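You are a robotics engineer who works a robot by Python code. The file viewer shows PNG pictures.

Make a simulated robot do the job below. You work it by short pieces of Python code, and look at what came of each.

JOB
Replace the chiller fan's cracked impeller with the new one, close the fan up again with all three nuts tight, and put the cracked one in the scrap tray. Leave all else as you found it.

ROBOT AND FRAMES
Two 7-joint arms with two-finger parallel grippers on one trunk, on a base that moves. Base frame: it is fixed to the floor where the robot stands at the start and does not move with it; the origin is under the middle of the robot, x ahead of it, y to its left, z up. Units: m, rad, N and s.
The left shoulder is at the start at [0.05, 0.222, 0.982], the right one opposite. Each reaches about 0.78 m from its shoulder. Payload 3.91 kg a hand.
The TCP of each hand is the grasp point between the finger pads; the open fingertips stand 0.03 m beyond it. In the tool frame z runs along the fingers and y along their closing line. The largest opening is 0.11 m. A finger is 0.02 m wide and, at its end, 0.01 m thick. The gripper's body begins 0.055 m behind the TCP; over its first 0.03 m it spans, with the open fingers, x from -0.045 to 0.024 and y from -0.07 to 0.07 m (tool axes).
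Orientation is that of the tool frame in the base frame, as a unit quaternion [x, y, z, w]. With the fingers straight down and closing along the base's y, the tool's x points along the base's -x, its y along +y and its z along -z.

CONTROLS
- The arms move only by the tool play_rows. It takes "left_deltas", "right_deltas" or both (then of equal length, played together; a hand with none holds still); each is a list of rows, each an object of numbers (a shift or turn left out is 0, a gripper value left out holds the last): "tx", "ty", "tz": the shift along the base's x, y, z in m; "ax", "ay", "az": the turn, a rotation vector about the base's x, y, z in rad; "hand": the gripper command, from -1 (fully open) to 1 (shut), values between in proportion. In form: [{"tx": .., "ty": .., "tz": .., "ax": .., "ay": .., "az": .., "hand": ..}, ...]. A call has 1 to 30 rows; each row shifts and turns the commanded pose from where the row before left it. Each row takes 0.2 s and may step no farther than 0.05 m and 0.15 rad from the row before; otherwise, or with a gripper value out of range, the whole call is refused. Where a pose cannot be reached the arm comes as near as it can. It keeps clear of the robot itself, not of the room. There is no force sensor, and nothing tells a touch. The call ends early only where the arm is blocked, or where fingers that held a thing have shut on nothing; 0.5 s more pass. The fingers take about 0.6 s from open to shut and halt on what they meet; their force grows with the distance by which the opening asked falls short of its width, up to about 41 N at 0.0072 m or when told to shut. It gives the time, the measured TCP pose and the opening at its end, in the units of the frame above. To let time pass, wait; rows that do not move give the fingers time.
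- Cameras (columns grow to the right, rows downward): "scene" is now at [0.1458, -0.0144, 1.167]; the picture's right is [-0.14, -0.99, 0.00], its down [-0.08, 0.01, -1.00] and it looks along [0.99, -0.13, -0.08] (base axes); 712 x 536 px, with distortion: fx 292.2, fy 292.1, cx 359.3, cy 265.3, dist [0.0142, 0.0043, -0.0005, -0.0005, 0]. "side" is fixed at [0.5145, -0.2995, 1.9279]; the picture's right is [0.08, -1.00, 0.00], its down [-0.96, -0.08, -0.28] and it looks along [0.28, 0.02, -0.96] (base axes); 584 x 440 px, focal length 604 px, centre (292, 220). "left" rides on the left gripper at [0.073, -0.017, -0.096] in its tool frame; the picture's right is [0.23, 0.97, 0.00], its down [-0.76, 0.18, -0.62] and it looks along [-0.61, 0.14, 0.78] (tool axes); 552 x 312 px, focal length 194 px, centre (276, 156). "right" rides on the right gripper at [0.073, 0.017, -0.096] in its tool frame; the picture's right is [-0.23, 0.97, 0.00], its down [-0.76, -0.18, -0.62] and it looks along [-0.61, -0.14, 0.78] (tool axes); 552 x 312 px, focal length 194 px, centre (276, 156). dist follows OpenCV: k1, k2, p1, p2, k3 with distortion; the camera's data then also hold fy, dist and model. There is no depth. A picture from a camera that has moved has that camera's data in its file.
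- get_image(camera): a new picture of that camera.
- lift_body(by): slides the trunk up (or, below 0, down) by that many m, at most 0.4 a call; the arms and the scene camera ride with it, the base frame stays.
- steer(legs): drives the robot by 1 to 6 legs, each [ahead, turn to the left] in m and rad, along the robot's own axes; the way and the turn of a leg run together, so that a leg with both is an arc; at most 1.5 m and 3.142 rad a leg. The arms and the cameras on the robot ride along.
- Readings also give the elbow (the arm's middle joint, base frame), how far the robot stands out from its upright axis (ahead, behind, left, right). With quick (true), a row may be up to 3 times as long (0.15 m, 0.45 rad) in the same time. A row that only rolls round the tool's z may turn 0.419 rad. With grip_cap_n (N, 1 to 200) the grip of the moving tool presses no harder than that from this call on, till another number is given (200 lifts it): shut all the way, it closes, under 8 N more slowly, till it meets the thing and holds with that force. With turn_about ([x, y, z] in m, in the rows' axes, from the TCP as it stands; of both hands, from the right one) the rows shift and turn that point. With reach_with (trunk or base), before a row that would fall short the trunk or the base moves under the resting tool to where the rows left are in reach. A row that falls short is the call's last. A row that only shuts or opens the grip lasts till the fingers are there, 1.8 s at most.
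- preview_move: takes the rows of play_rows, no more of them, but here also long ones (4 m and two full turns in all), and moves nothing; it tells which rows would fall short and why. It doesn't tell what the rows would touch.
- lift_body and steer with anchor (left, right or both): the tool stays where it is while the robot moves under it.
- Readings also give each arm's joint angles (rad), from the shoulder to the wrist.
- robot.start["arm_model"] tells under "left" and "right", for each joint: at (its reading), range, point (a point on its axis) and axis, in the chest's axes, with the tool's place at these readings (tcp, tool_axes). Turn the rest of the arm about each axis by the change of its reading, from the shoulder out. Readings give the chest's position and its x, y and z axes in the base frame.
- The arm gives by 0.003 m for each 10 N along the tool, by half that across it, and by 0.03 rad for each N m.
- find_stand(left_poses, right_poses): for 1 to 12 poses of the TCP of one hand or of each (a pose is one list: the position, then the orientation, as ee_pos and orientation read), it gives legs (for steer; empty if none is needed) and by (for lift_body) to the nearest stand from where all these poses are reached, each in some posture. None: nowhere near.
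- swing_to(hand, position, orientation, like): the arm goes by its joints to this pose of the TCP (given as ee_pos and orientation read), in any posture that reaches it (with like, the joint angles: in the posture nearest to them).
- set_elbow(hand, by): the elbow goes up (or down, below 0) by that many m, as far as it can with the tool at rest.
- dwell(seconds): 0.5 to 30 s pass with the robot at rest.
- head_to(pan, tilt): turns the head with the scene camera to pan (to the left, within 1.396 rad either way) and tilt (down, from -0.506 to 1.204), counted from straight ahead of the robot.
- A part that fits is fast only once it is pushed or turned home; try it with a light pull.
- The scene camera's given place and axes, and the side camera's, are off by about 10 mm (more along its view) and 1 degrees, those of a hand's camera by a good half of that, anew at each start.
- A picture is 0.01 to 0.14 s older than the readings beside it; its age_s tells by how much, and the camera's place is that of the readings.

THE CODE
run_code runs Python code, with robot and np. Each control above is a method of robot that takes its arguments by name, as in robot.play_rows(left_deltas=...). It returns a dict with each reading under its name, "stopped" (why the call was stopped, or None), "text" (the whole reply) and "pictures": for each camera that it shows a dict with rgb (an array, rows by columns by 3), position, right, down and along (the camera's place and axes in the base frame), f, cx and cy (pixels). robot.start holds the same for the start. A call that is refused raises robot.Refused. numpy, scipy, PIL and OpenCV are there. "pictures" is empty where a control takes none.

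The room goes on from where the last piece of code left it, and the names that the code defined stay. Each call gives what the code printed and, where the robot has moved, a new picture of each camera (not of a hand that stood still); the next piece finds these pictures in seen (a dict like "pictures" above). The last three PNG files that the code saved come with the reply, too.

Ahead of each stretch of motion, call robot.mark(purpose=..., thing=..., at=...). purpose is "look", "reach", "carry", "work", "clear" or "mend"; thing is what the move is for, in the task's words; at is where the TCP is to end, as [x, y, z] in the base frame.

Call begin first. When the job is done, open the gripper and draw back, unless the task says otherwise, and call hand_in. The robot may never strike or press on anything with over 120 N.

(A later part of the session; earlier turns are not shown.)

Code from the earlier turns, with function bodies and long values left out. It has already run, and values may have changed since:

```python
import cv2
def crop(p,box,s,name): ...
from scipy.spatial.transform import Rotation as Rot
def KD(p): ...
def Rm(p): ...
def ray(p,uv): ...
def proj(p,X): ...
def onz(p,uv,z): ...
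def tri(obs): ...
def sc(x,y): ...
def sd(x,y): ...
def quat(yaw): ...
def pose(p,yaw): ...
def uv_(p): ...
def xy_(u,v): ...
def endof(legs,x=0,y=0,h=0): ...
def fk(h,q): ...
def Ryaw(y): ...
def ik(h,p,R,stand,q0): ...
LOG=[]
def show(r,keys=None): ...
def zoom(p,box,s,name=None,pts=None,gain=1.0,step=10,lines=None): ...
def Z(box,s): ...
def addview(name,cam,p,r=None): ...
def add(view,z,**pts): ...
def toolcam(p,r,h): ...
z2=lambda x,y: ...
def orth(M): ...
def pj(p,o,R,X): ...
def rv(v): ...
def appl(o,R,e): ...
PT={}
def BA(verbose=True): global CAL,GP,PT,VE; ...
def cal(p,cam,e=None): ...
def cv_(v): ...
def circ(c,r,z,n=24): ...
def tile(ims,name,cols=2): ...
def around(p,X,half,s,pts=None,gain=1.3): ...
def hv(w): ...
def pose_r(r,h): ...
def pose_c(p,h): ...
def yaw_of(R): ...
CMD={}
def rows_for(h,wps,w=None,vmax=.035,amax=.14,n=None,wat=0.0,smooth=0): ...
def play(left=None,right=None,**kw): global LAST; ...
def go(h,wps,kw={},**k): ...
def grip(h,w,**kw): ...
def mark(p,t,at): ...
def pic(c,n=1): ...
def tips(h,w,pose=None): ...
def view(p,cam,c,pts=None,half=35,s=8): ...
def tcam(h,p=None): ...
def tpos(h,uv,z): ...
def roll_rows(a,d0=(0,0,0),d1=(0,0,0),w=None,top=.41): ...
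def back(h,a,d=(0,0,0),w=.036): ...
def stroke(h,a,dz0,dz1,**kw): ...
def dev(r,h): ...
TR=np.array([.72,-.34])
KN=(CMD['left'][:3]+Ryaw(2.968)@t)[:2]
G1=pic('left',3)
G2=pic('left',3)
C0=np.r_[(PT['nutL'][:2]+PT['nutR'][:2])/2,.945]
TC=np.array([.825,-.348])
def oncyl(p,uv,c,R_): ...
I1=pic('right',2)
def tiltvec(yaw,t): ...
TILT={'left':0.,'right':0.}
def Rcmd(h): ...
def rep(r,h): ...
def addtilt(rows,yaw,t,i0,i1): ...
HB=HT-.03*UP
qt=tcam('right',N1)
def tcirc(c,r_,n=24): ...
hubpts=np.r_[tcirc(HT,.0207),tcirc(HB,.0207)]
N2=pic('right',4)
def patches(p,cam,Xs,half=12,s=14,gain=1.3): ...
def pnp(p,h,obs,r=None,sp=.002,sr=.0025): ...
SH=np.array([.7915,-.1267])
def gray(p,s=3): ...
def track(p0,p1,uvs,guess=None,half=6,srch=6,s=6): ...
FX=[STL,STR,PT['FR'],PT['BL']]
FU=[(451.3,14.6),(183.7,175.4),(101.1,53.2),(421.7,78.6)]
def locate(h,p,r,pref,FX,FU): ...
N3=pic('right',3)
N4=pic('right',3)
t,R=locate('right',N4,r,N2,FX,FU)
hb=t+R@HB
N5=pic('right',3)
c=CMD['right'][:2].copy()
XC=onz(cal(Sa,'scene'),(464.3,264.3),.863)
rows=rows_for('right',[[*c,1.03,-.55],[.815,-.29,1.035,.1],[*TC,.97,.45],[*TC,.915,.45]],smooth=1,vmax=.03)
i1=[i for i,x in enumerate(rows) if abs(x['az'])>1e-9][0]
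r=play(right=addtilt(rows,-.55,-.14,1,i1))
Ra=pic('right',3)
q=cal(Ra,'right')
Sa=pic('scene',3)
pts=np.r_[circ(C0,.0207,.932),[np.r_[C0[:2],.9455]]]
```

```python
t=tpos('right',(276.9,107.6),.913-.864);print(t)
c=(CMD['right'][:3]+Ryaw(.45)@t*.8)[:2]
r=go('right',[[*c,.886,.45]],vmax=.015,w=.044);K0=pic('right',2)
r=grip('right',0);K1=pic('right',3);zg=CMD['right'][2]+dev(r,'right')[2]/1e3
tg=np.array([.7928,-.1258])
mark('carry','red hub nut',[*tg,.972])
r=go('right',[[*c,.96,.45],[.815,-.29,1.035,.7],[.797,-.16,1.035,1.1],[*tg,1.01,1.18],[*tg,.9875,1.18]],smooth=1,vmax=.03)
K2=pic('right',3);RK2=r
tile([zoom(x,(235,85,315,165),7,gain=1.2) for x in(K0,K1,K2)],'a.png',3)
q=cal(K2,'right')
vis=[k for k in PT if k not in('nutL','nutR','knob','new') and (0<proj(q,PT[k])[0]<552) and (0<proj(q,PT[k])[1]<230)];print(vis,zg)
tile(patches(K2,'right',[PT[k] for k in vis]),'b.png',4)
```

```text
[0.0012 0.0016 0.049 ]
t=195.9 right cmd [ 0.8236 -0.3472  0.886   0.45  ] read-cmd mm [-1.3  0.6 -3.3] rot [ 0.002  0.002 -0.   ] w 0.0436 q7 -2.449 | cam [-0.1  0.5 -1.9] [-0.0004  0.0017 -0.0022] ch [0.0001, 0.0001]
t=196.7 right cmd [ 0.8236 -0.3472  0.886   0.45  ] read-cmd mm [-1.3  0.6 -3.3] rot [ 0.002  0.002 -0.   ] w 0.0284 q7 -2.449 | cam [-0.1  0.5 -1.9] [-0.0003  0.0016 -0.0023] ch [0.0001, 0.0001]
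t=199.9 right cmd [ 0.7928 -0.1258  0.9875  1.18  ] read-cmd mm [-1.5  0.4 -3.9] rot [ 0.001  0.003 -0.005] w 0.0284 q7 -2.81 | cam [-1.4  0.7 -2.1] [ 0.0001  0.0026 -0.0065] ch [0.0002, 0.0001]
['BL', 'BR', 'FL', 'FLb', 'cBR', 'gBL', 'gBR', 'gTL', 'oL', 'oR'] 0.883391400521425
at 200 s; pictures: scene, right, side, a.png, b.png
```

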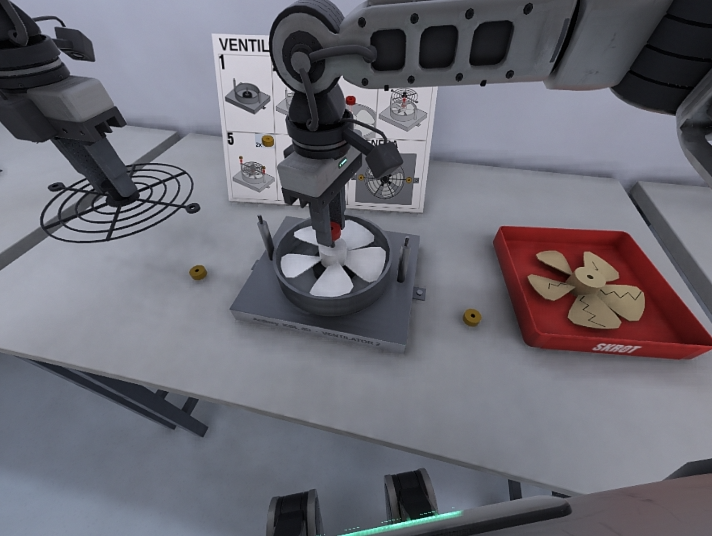

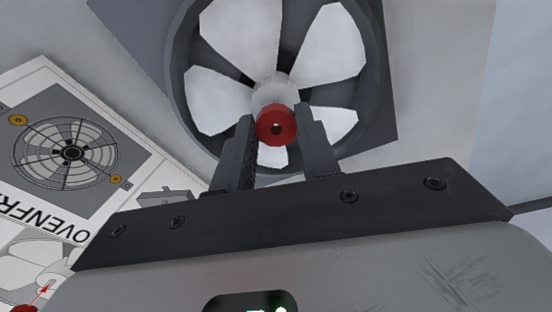

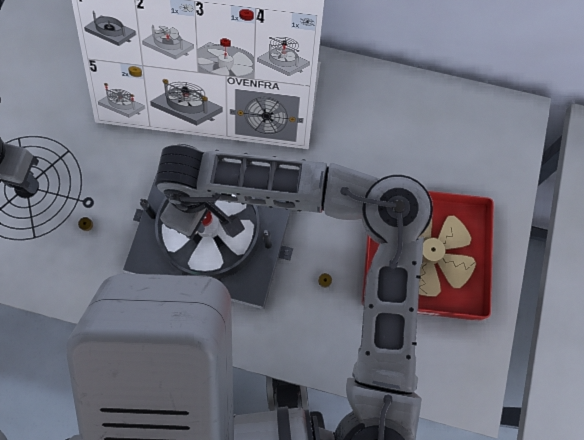

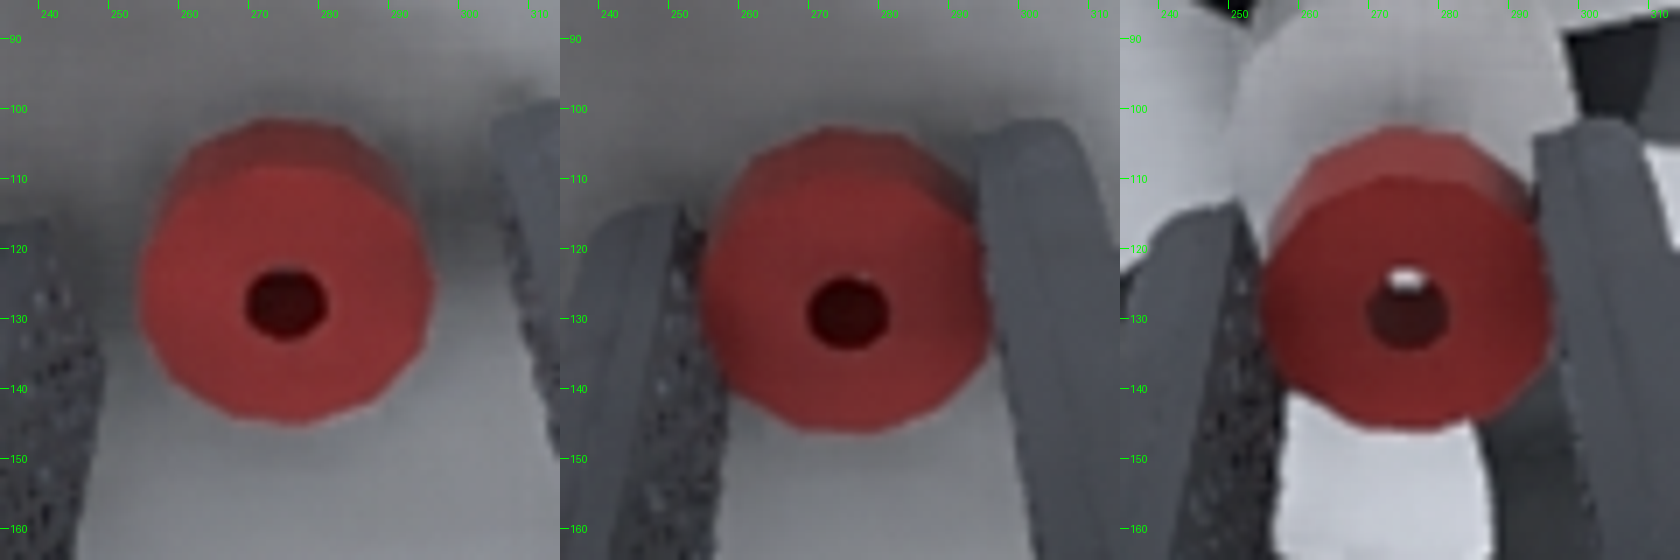

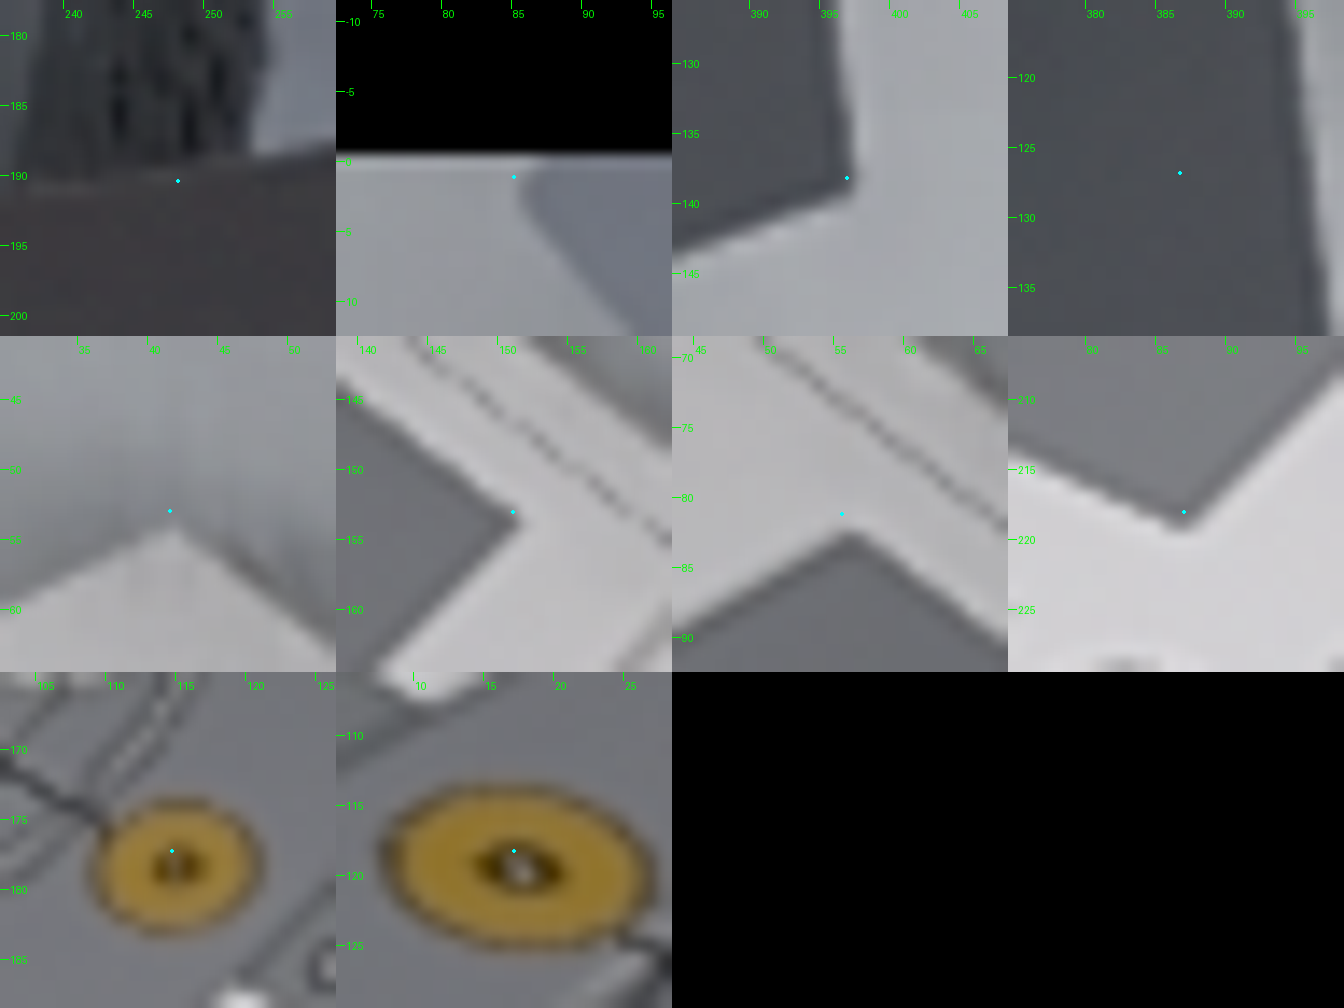

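```python
names=['FL','cBR','gBL','gBR','gTL','oL','oR']
FXK=[PT[k] for k in names];FUK=[(397.7,139.7),(41.4,54.0),(152.0,153.8),(56.2,82.3),(86.9,219.7),(115.1,178.4),(17.6,119.5)]
def logat(t): return [r_ for r_,c in LOG if abs(r_['time']-t)<.05][0]
for tt,uv in [(149.2,(275.3,127.3)),(157.3,(275.3,127.2)),(157.7,(275.3,127.2))]:
    r_=logat(tt);t,R=locate('right',r_['pictures']['right'],r_,K2,FXK,FUK);print(tt,t,t+R@tpos('right',uv,.0203),tpos('right',uv,.0203))
NTt=tpos('right',(275.6,129.3),.0196);print(NTt)
t,R=pnp(K2,'right',list(zip(FXK,FUK)),RK2);print(t,t+R@NTt)
```

```text
weak 5 0.824384868144989
  weak 6 0.6040378212928772
  res [ 0.1  0.4  1.4 -0.3 -1.2  0.8 -0.7 -0.1  1.1 -0.9  0.2  0.  -1.1  0.2  0.1 -0.7 -0.3  0.1  0.5 -0.8]
149.2 [ 0.792  -0.1269  0.9697] [ 0.792  -0.1269  0.9494] [ 0.0001 -0.      0.0203]
  res [ 0.1 -0.1  1.5 -0.2 -1.1  0.8 -0.9 -0.   1.  -0.8  0.3  0.1 -1.   0.2  0.1 -0.4 -0.6 -0.2  0.1 -0.1]
157.3 [ 0.7922 -0.1266  0.9718] [ 0.7921 -0.1268  0.9515] [0.0001 0.     0.0203]
  res [ 0.1 -0.3  1.4 -0.1 -1.4  0.7 -1.1  0.1  1.5 -0.9  0.2  0.2 -0.9  0.2  0.2 -0.1 -0.9 -0.6  0.1  0.8]
157.7 [ 0.7926 -0.1268  0.9735] [ 0.7925 -0.1269  0.9532] [0.0001 0.     0.0203]
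[-0.0011 -0.0001  0.0196]
  res [ 0.2 -0.2  1.3 -0.  -1.2  0.7 -0.8 -0.1  0.9 -0.7 -0.   0.2 -0.7  0.1  0.1 -0.6 -0.2 -0.1 -0.   0.3]
[ 0.7915 -0.1265  0.9841] [ 0.792  -0.1255  0.9645]
at 200 s; pictures: none, as the robot has not moved
```

```python
SHK=np.array([.7921,-.1268])
r=go('right',[CMD['right']+[.0001,-.0014,-.004,0]],n=2)
t,R=locate('right',pic('right',2),r,K2,FXK,FUK);n_=t+R@NTt;e=SHK-n_[:2];print(n_,e*1e3)
e=np.clip(e*.7,-.001,.001)
r=play(right=[dict(tx=float(e[0]),ty=float(e[1]),tz=-.0015),dict(tz=-.0025),dict(tz=-.0025)])
K3=pic('right',2);t,R=locate('right',K3,r,K2,FXK,FUK);n_=t+R@NTt;print(n_,(SHK-n_[:2])*1e3)
tile([zoom(x,(235,85,315,165),7,gain=1.2) for x in(K2,K3)],'a.png',3)
```

```text
t=200.6 right cmd [ 0.7929 -0.1272  0.9835  1.18  ] read-cmd mm [-1.8 -0.8 -2.8] rot [ 0.001  0.003 -0.008] w 0.0284 q7 -2.808 | cam [-1.9 -0.8 -2.4] [ 0.0018 -0.0001 -0.0061] ch [0.0002, 0.0001]
  weak 5 0.8882452845573425
  res [ 0.3 -0.2  1.1 -0.  -1.1  0.6 -0.7  0.1  1.  -0.7 -0.1  0.1 -0.7  0.2  0.3 -0.3  0.1 -0.2 -0.   0.4]
[ 0.7922 -0.1276  0.9614] [-0.0736  0.8038]
t=201.5 right cmd [ 0.7928 -0.1266  0.977   1.18  ] read-cmd mm [-1.5 -0.9 -3.2] rot [ 0.001  0.003 -0.005] w 0.0284 q7 -2.806 | cam [-1.1 -1.  -2. ] [ 0.0013  0.0003 -0.0043] ch [0.0001, 0.0]
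  weak 5 0.855945348739624
  res [ 0.2  0.1  1.  -0.2 -1.2  0.8 -0.6  0.1  1.2 -0.5 -0.1  0.1 -0.6 -0.1  0.3 -0.   0.1 -0.1  0.1  0. ]
[ 0.7927 -0.1266  0.9551] [-0.5915 -0.2286]
at 202 s; pictures: scene, right, side, a.png
```

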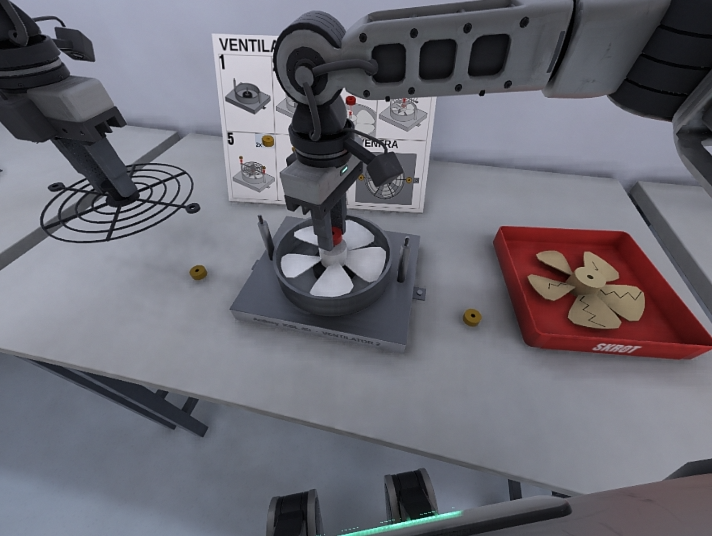

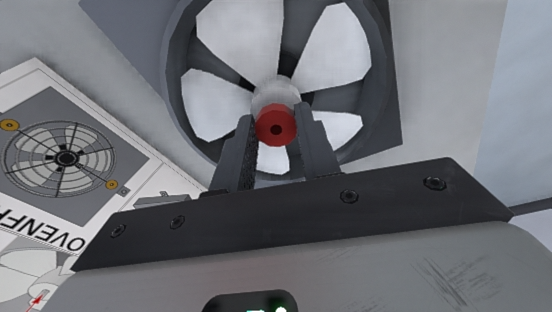

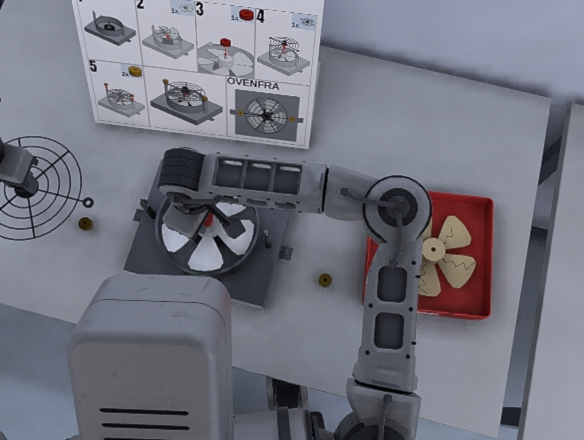

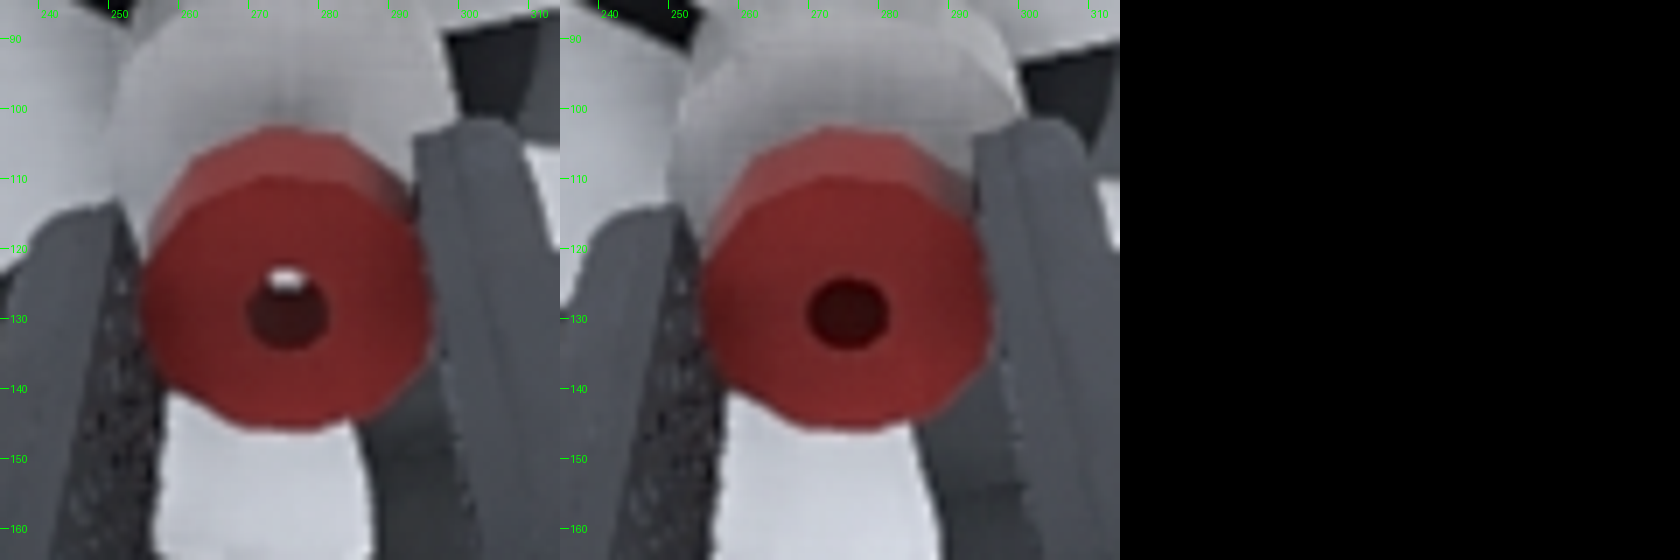

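```python
r=go('right',[CMD['right']+[0,.0003,-.007,0]],n=2)
K3=pic('right',2);t,R=locate('right',K3,r,K2,FXK,FUK);n_=t+R@NTt;print(n_,(SHK-n_[:2])*1e3)
mark('work','red hub nut',CMD['right'])
r=play(right=roll_rows(-5.8,(0,0,-.0006),(0,0,-.0004)));K4=pic('right',2)
tile([zoom(x,(235,85,315,165),7,gain=1.5) for x in(K3,K4)],'a.png',2)
```

```text
t=202.1 right cmd [ 0.7928 -0.1263  0.97    1.18  ] read-cmd mm [-2.7 -1.3 -0.9] rot [ 0.001  0.003 -0.005] w 0.0284 q7 -2.805 | cam [-1.9 -0.5  0.9] [-0.0001 -0.0004 -0.004 ] ch [-0.0001, 0.0001]
  res [ 0.2  0.4  1.2  0.1 -1.2  0.8 -1.   0.1  1.1 -1.1  0.4  0.1 -0.9 -0.2  0.7 -0.2 -0.1  0.1  0.4 -0.5]
[ 0.7925 -0.1267  0.9502] [-0.3721 -0.1192]
t=205.7 right cmd [ 0.7928 -0.1263  0.969  -4.62  ] read-cmd mm [-1.3 -0.8 -1. ] rot [-0.004 -0.002 -0.009] w 0.0283 q7 2.848 | cam [-2.4  1.1 -0. ] [-0.0006 -0.0026 -0.0072] ch [-0.0001, 0.0001]
at 206 s; pictures: scene, right, side, a.png
```

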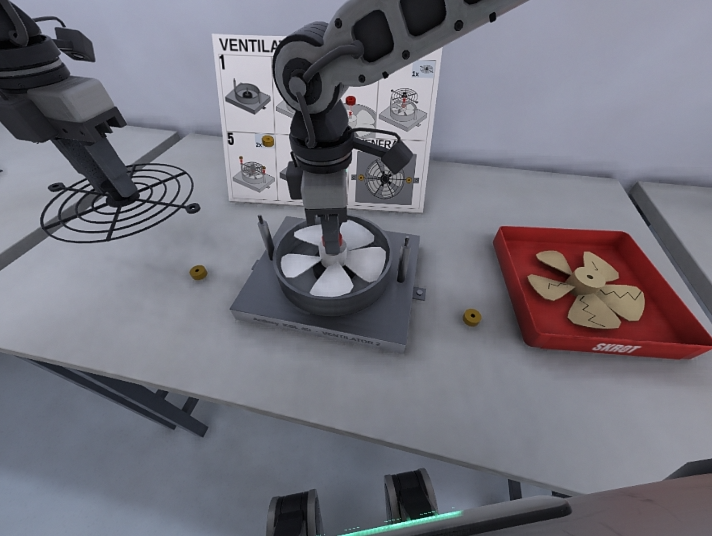

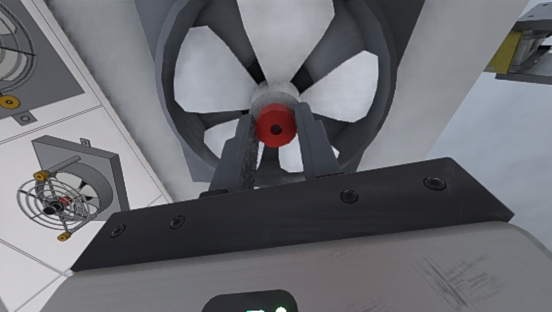

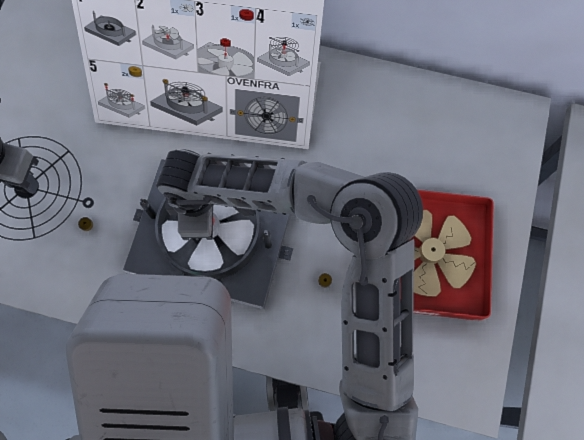

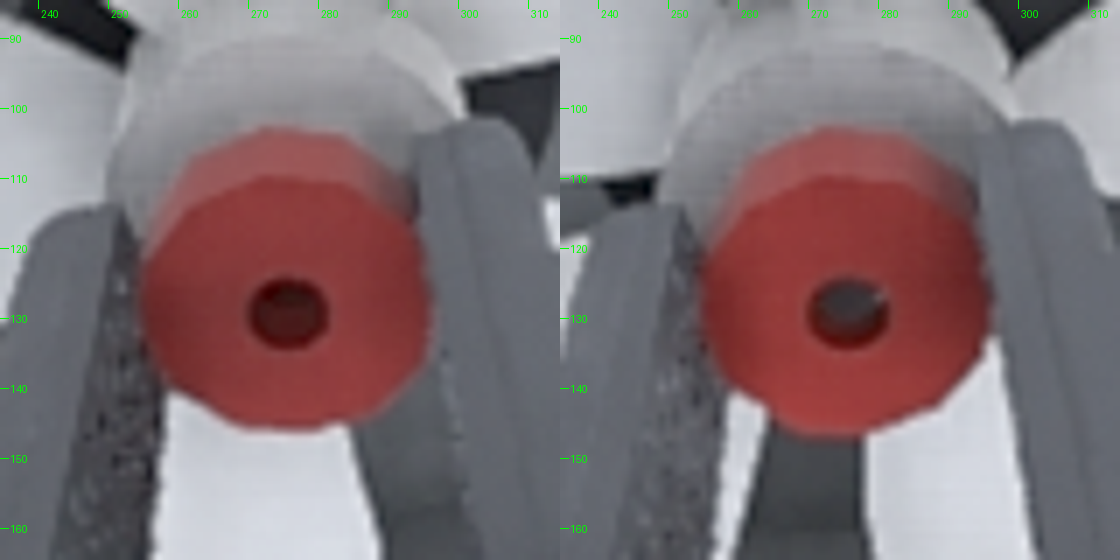

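```python
ims=[];bb=(240,90,310,160)
for i,z in enumerate([.9712,.9701,.969]):
    r=back('right',5.8,(.0004 if i==0 else 0,0,z-CMD['right'][2]),w=.042);ims.append(zoom(pic('right'),bb,6,gain=1.3))
    r=stroke('right',-5.8,-.0007,-.0005);ims.append(zoom(pic('right'),bb,6,gain=1.3))
    if Rot.from_matrix(pose_r(r,'right')[1]@Rcmd('right').T).as_rotvec()[2]>.008: print('resists');break
tile(ims,'a.png',3)
```

```text
t=209.8 right cmd [ 0.7932 -0.1263  0.9712  1.18  ] read-cmd mm [-2.9 -2.8 -1.9] rot [ 0.001 -0.002 -0.001] w 0.0419 q7 -2.812 | cam [-2.1 -0.9 -1. ] [ 0.0008 -0.0013  0.0008] ch [0.0001, 0.0]
t=213.8 right cmd [ 0.7932 -0.1263  0.97   -4.62  ] read-cmd mm [-1.4 -1.5 -0.9] rot [ 0.001 -0.001 -0.006] w 0.0283 q7 2.847 | cam [-0.6 -1.5 -0.4] [ 0.002  -0.001  -0.0046] ch [0.0, 0.0001]
t=217.9 right cmd [ 0.7932 -0.1263  0.9701  1.18  ] read-cmd mm [-3.  -1.8 -3. ] rot [ 0.003 -0.001  0.004] w 0.0426 q7 -2.808 | cam [-2.8 -0.5 -2.3] [ 0.0029 -0.0006  0.0035] ch [0.0001, 0.0002]
t=221.9 right cmd [ 0.7932 -0.1263  0.9689 -4.62  ] read-cmd mm [-3.2 -1.7 -2.1] rot [-0.003 -0.    -0.006] w 0.0271 q7 2.854 | cam [-1.5 -0.4 -1.9] [-0.0025 -0.0022 -0.007 ] ch [-0.0001, -0.0006]
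t=225.9 right cmd [ 0.7932 -0.1263  0.969   1.18  ] read-cmd mm [-1.2 -0.7 -2.3] rot [ 0.003 -0.001  0.001] w 0.0418 q7 -2.81 | cam [-0.9 -0.6 -1.2] [ 0.0037 -0.0001  0.0006] ch [0.0001, 0.0]
t=230.0 right cmd [ 0.7932 -0.1263  0.9678 -4.62  ] read-cmd mm [-1.9 -0.5 -3. ] rot [-0.     0.003 -0.003] w 0.0285 q7 2.855 | cam [-1.3  0.8 -2.2] [ 0.0015  0.0014 -0.004 ] ch [-0.0002, 0.0]
at 230 s; pictures: scene, side, a.png
```

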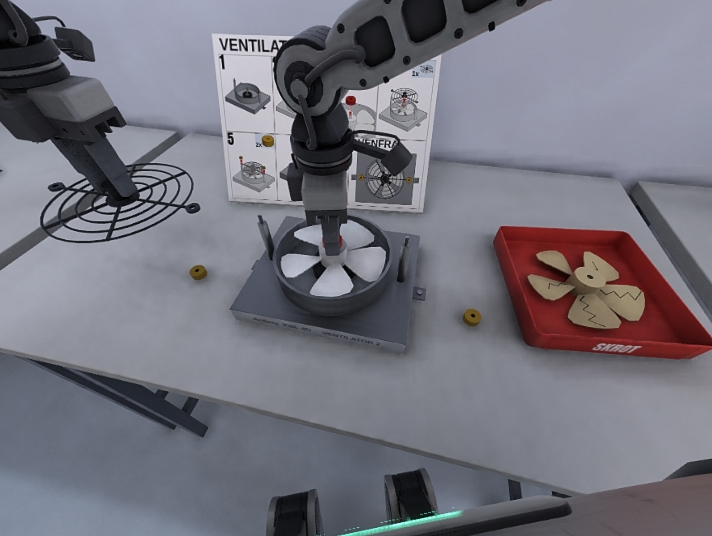

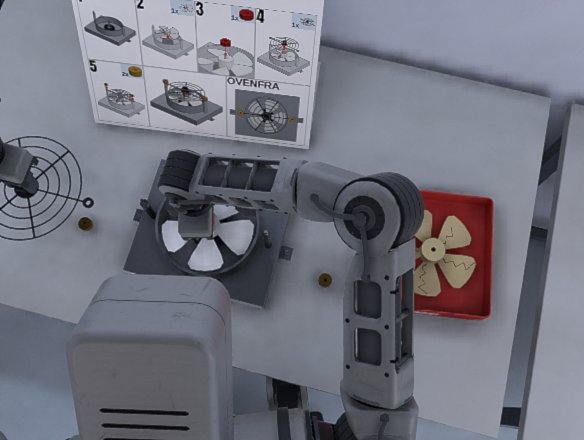

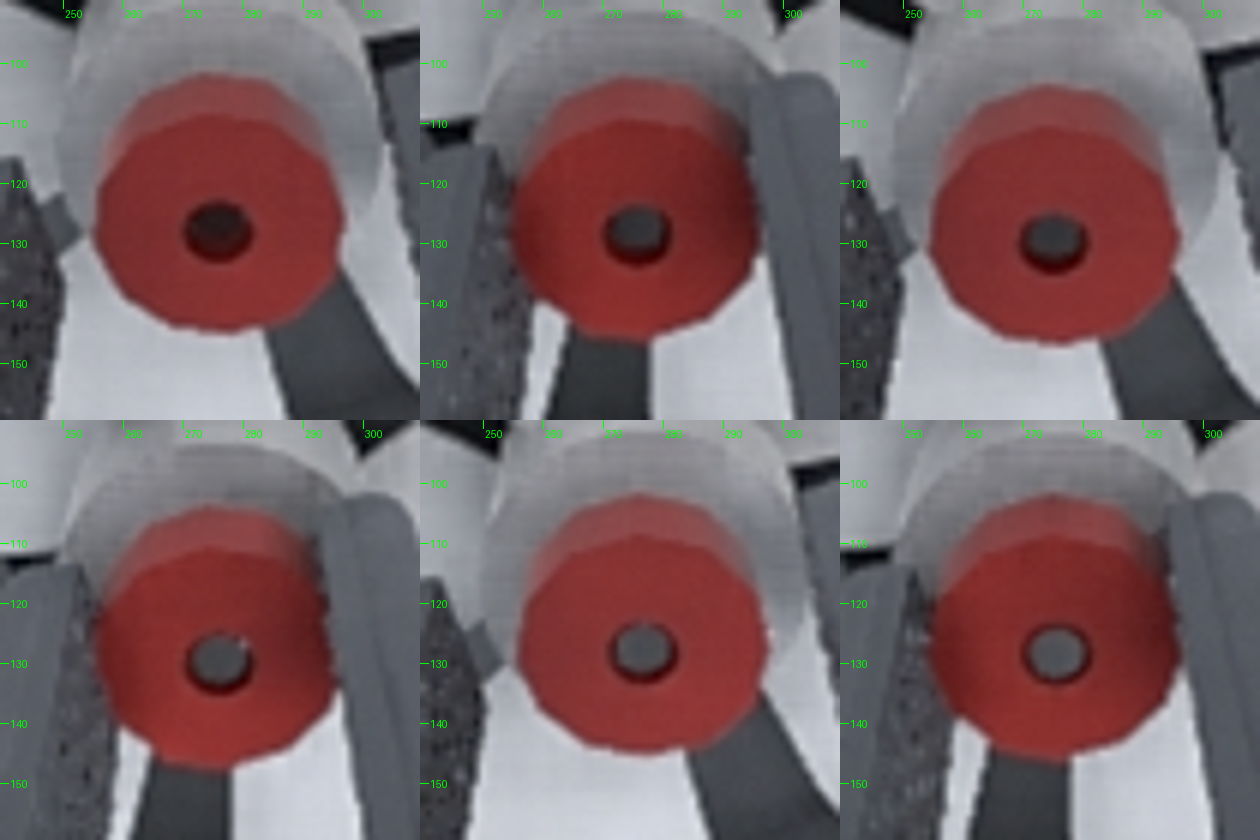

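```python
def lag(r,h):
    return np.mean([Rot.from_matrix(R@Rcmd(h).T).as_rotvec()[2] for R in(pose_r(r,h)[1],pose_c(r['pictures'][h],h)[1])])
r=back('right',4.4,(0,0,.9682-CMD['right'][2]),w=.042)
r=grip('right',0);w0=r['right_width'];ims=[zoom(pic('right'),bb,6,gain=1.3)]
for i in range(7):
    r=play(right=[dict(az=-.15)]*4);ims.append(zoom(pic('right'),bb,6,gain=1.3));print('lag',lag(r,'right'))
    if lag(r,'right')>.004 or abs(r['right_width']-w0)>.0004: break
tile(ims,'a.png',4)
```

```text
t=233.4 right cmd [ 0.7932 -0.1263  0.9682 -0.22  ] read-cmd mm [-2.7 -2.  -1.4] rot [ 0.004 -0.     0.004] w 0.0415 q7 -1.419 | cam [-1.6 -0.1 -1.2] [ 0.0042 -0.0028  0.0035] ch [0.0001, 0.0001]
t=234.1 right cmd [ 0.7932 -0.1263  0.9682 -0.22  ] read-cmd mm [-2.5 -1.6 -1.4] rot [ 0.006 -0.003 -0.002] w 0.0267 q7 -1.415 | cam [-2.3  0.5 -1.5] [ 0.0051 -0.0013 -0.0012] ch [0.0001, 0.0002]
t=235.3 right cmd [ 0.7932 -0.1263  0.9682 -0.82  ] read-cmd mm [-1.7  0.  -1.3] rot [ 0.003 -0.003 -0.001] w 0.0267 q7 -0.817 | cam [-1.8  0.8 -2.4] [ 0.0019 -0.0046 -0.0023] ch [0.0001, 0.0002]
lag -0.001552538286611975
t=236.5 right cmd [ 0.7932 -0.1263  0.9682 -1.42  ] read-cmd mm [-1.5  0.2 -1.4] rot [ 0.    -0.003 -0.001] w 0.0267 q7 -0.229 | cam [-2.2  0.1 -3.1] [ 0.0008 -0.0027 -0.0017] ch [-0.0001, 0.0003]
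lag -0.001189456610298646
t=237.6 right cmd [ 0.7932 -0.1263  0.9682 -2.02  ] read-cmd mm [-1.3  0.1 -1.5] rot [0.002 0.001 0.   ] w 0.0267 q7 0.36 | cam [-1.1  1.1 -2.4] [0.0029 0.0022 0.0022] ch [0.0001, 0.0004]
lag 0.0011261605485037953
t=238.7 right cmd [ 0.7932 -0.1263  0.9682 -2.62  ] read-cmd mm [-1.3 -0.1 -1.5] rot [ 0.004 -0.001  0.015] w 0.0267 q7 0.932 | cam [-0.6  0.5 -2.4] [0.0043 0.0015 0.0141] ch [0.0, 0.0004]
lag 0.0145144187638368
at 239 s; pictures: scene, right, side, a.png
```

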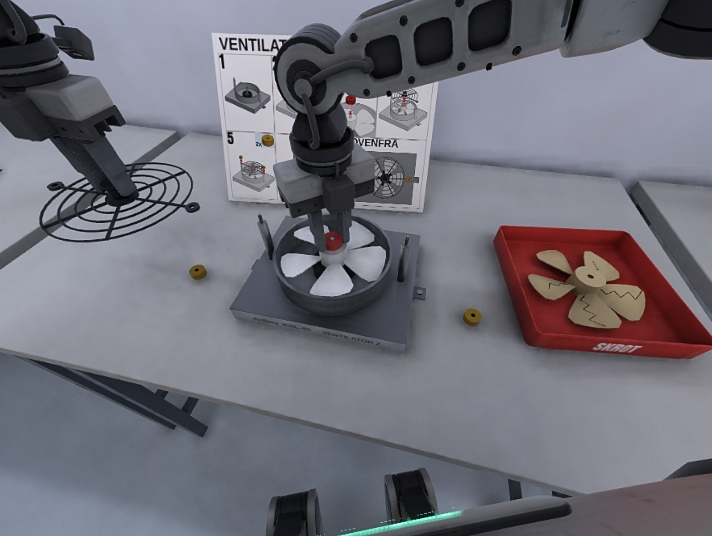

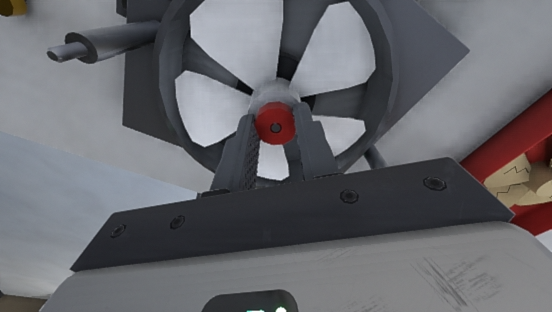

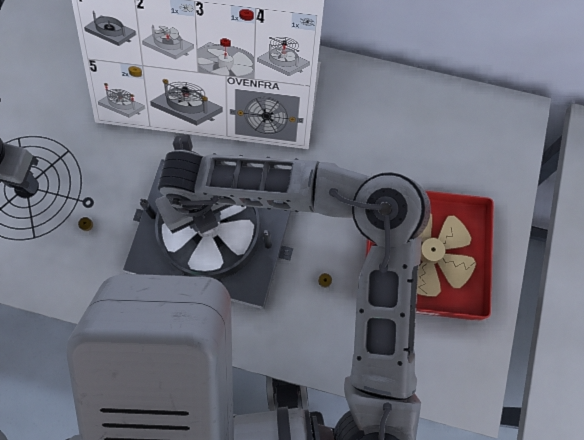

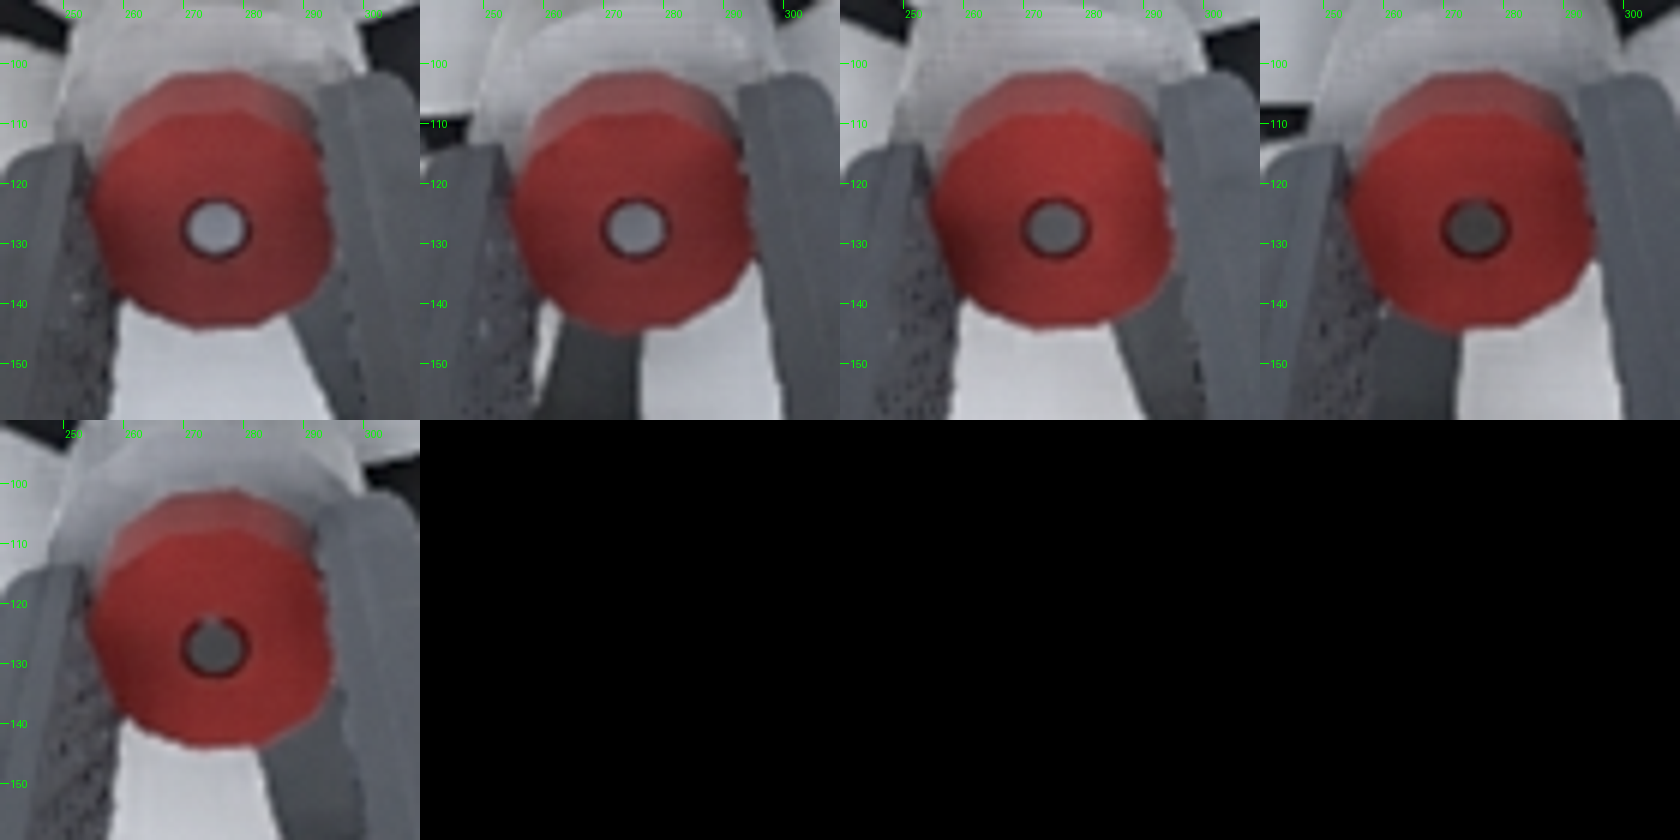

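```python
def phase(p,h,uv,zt,R_,ns=(10,12,14,16)):
    """angle of the nut's corners in the tool frame, from the far outline of its top"""
    q=tcam(h,p);c=tpos(h,uv,zt);a=np.radians(np.arange(118,243,2.));rr=np.linspace(R_-.003,R_+.003,61)
    im=p['rgb'].astype(np.float32).mean(2);out=[]
    for t in a:
        u=proj(q,c+np.c_[rr*np.cos(t),rr*np.sin(t),0*rr]).astype(np.float32)
        v=cv2.remap(im,u[None,:,0],u[None,:,1],cv2.INTER_CUBIC)[0];g=np.abs(np.gradient(v))**3;out.append((g*rr).sum()/g.sum())
    out=np.array(out);res={}
    for n in ns:
        A=np.c_[np.ones_like(a),np.cos(a),np.sin(a),np.cos(n*a),np.sin(n*a)];k=np.linalg.lstsq(A,out,rcond=None)[0]
        res[n]=(round(float(np.hypot(k[3],k[4])*1e3),3),round(float(np.arctan2(k[4],k[3])/n),3))
    return res
for r_,c in LOG[-5:]: print(phase(r_['pictures']['right'],'right',(275.4,127.4),.0205,.0148))
r=play(right=[dict(az=-.08),dict(az=-.07)]);print(lag(r,'right'),phase(pic('right',2),'right',(275.4,127.4),.0205,.0148))
tile([ims[0],ims[-1],zoom(pic('right'),bb,6,gain=1.3)],'a.png',3)
```

```text
{10: (0.234, -0.174), 12: (0.126, -0.078), 14: (0.1, 0.018), 16: (0.12, -0.106)}
{10: (0.088, -0.162), 12: (0.208, -0.248), 14: (0.155, -0.133), 16: (0.215, -0.037)}
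{10: (0.341, -0.153), 12: (0.159, -0.204), 14: (0.246, 0.049), 16: (0.239, -0.067)}
{10: (0.358, -0.158), 12: (0.172, -0.14), 14: (0.224, 0.018), 16: (0.159, -0.031)}
{10: (0.554, -0.184), 12: (0.255, -0.261), 14: (0.279, 0.046), 16: (0.37, -0.084)}
t=239.5 right cmd [ 0.7932 -0.1263  0.9682 -2.77  ] read-cmd mm [-1.5 -0.2 -1.5] rot [0.002 0.    0.017] w 0.0267 q7 1.079 | cam [-1.3  1.  -2.2] [0.0018 0.0006 0.0165] ch [0.0003, 0.0005]
0.016716738978649892 {10: (0.211, -0.228), 12: (0.031, -0.225), 14: (0.113, 0.043), 16: (0.111, -0.096)}
at 239 s; pictures: scene, right, side, a.png
```

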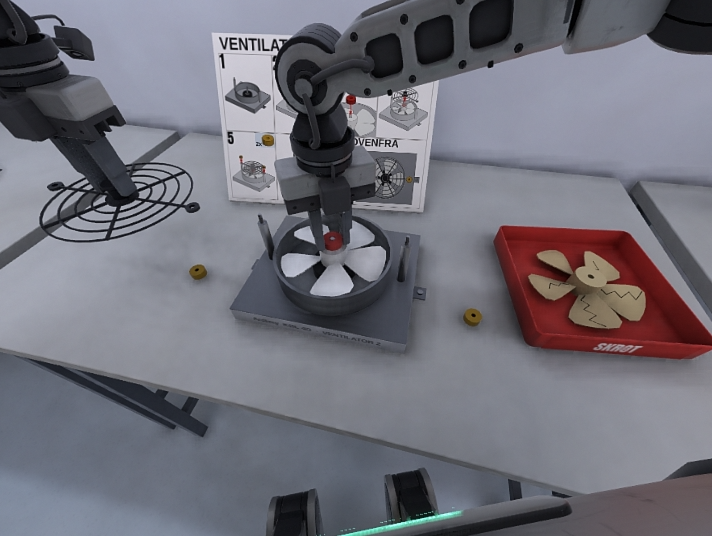

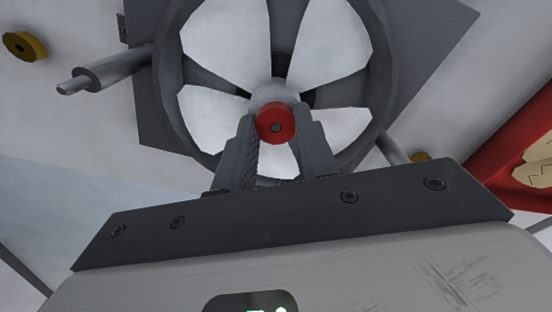

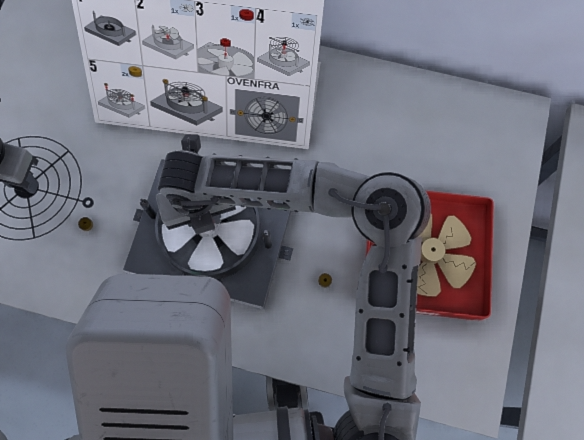

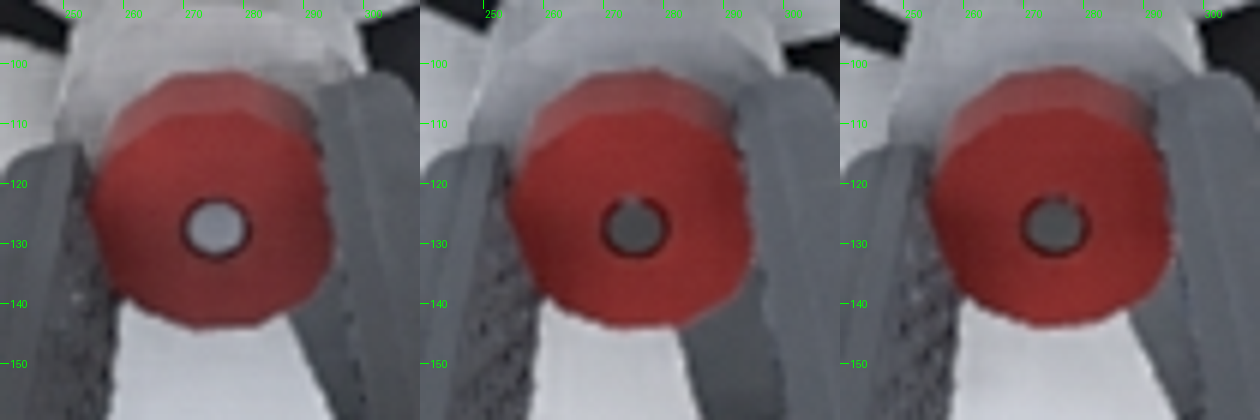

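```python
ims=[ims[0]]
for i in range(2):
    r=play(right=[dict(az=-.1),dict(az=-.1)]);print(lag(r,'right'));ims.append(zoom(pic('right',2),bb,6,gain=1.3))
    if abs(r['right_width']-w0)>.0002: break
tile(ims,'a.png',3)
```

```text
t=240.2 right cmd [ 0.7932 -0.1263  0.9682 -2.97  ] read-cmd mm [-1.9 -0.3 -1.6] rot [ 0.004 -0.002  0.027] w 0.0268 q7 1.264 | cam [-2.  -0.1 -2.5] [ 0.0033 -0.0002  0.0298] ch [0.0003, 0.0007]
0.028275150591767224
t=240.9 right cmd [ 0.7932 -0.1263  0.9682 -3.17  ] read-cmd mm [-1.9 -0.2 -1.5] rot [ 0.004 -0.     0.028] w 0.0279 q7 1.459 | cam [-1.8  0.1 -1.9] [0.003  0.0012 0.0277] ch [0.0001, 0.0004]
0.028046574740532307
at 241 s; pictures: scene, right, side, a.png
```

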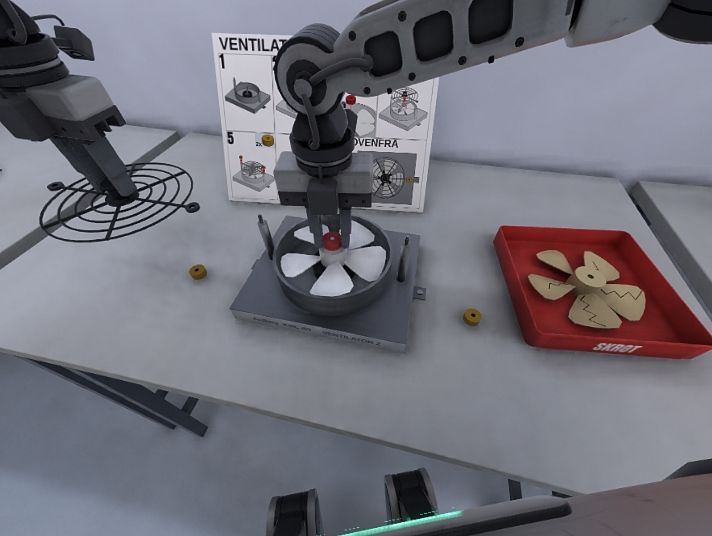

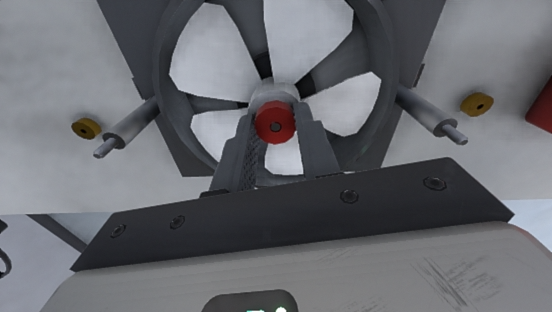

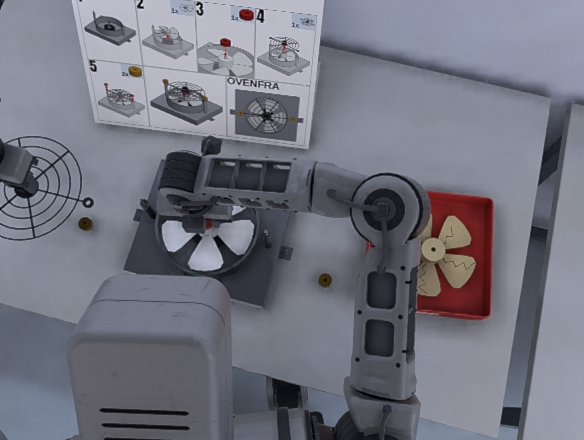

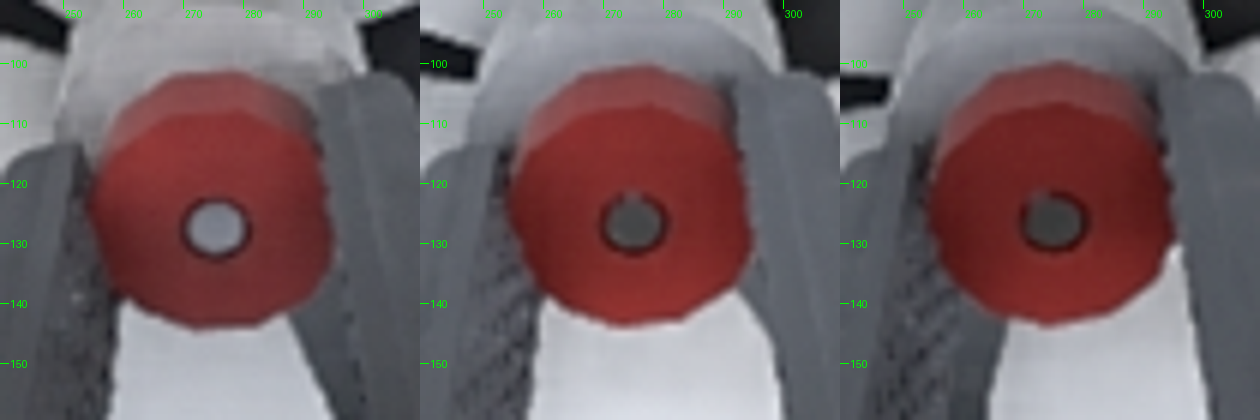

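```python
c=CMD['right'][:2].copy()
mark('clear','red hub nut',[*c,1.02])
r=play(right=[dict(hand=hv(.044))])
mark('reach','right brass guard nut',[*TR,.885])
r=go('right',[[*c,1.03,-2.7],[.745,-.29,1.035,-.8],[*TR,.98,.1],[*TR,.915,.45]],smooth=1,vmax=.03,amax=.3,kw=dict(quick=True));RB0=r
mark('carry','fan guard',[*KN,.998])
r=go('left',[[KN[0]+.001,KN[1]+.02,1.035,2.968],[*KN,1.016,2.968]],smooth=1,vmax=.033)
G3=pic('left',3);RG3=r
bb=(100,50,440,170)
tile([zoom(x,bb,4,gain=1.5) for x in(G1,G2,G3)],'a.png',1)
Sa=pic('scene',3);zoom(Sa,(240,180,430,300),8,'b.png',gain=1.4)
```

```text
t=241.4 right cmd [ 0.7932 -0.1263  0.9682 -3.17  ] read-cmd mm [-2.2 -0.7 -2. ] rot [0.004 0.002 0.   ] w 0.0438 q7 1.48 | cam [-0.2 -0.4 -0.3] [0.0025 0.0008 0.0015] ch [0.0001, 0.0001]
t=244.8 right cmd [ 0.72  -0.34   0.915  0.45 ] read-cmd mm [-3.2  0.5 -2.8] rot [-0.     0.002 -0.   ] w 0.0438 q7 -2.136 | cam [-3.4  0.9 -2.8] [-0.0024 -0.0002  0.0003] ch [0.0001, 0.0001]
t=247.4 left cmd [ 0.7916 -0.1249  1.016   2.968 ] read-cmd mm [-0.3 -0.4 -3.5] rot [ 0.     0.    -0.001] w 0.0267 q7 0.895 | cam [ 0.5  0.1 -2.1] [-0.0025 -0.0009 -0.0013] ch [0.0001, 0.0]
at 247 s; pictures: scene, right, left, side, a.png, b.png
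```

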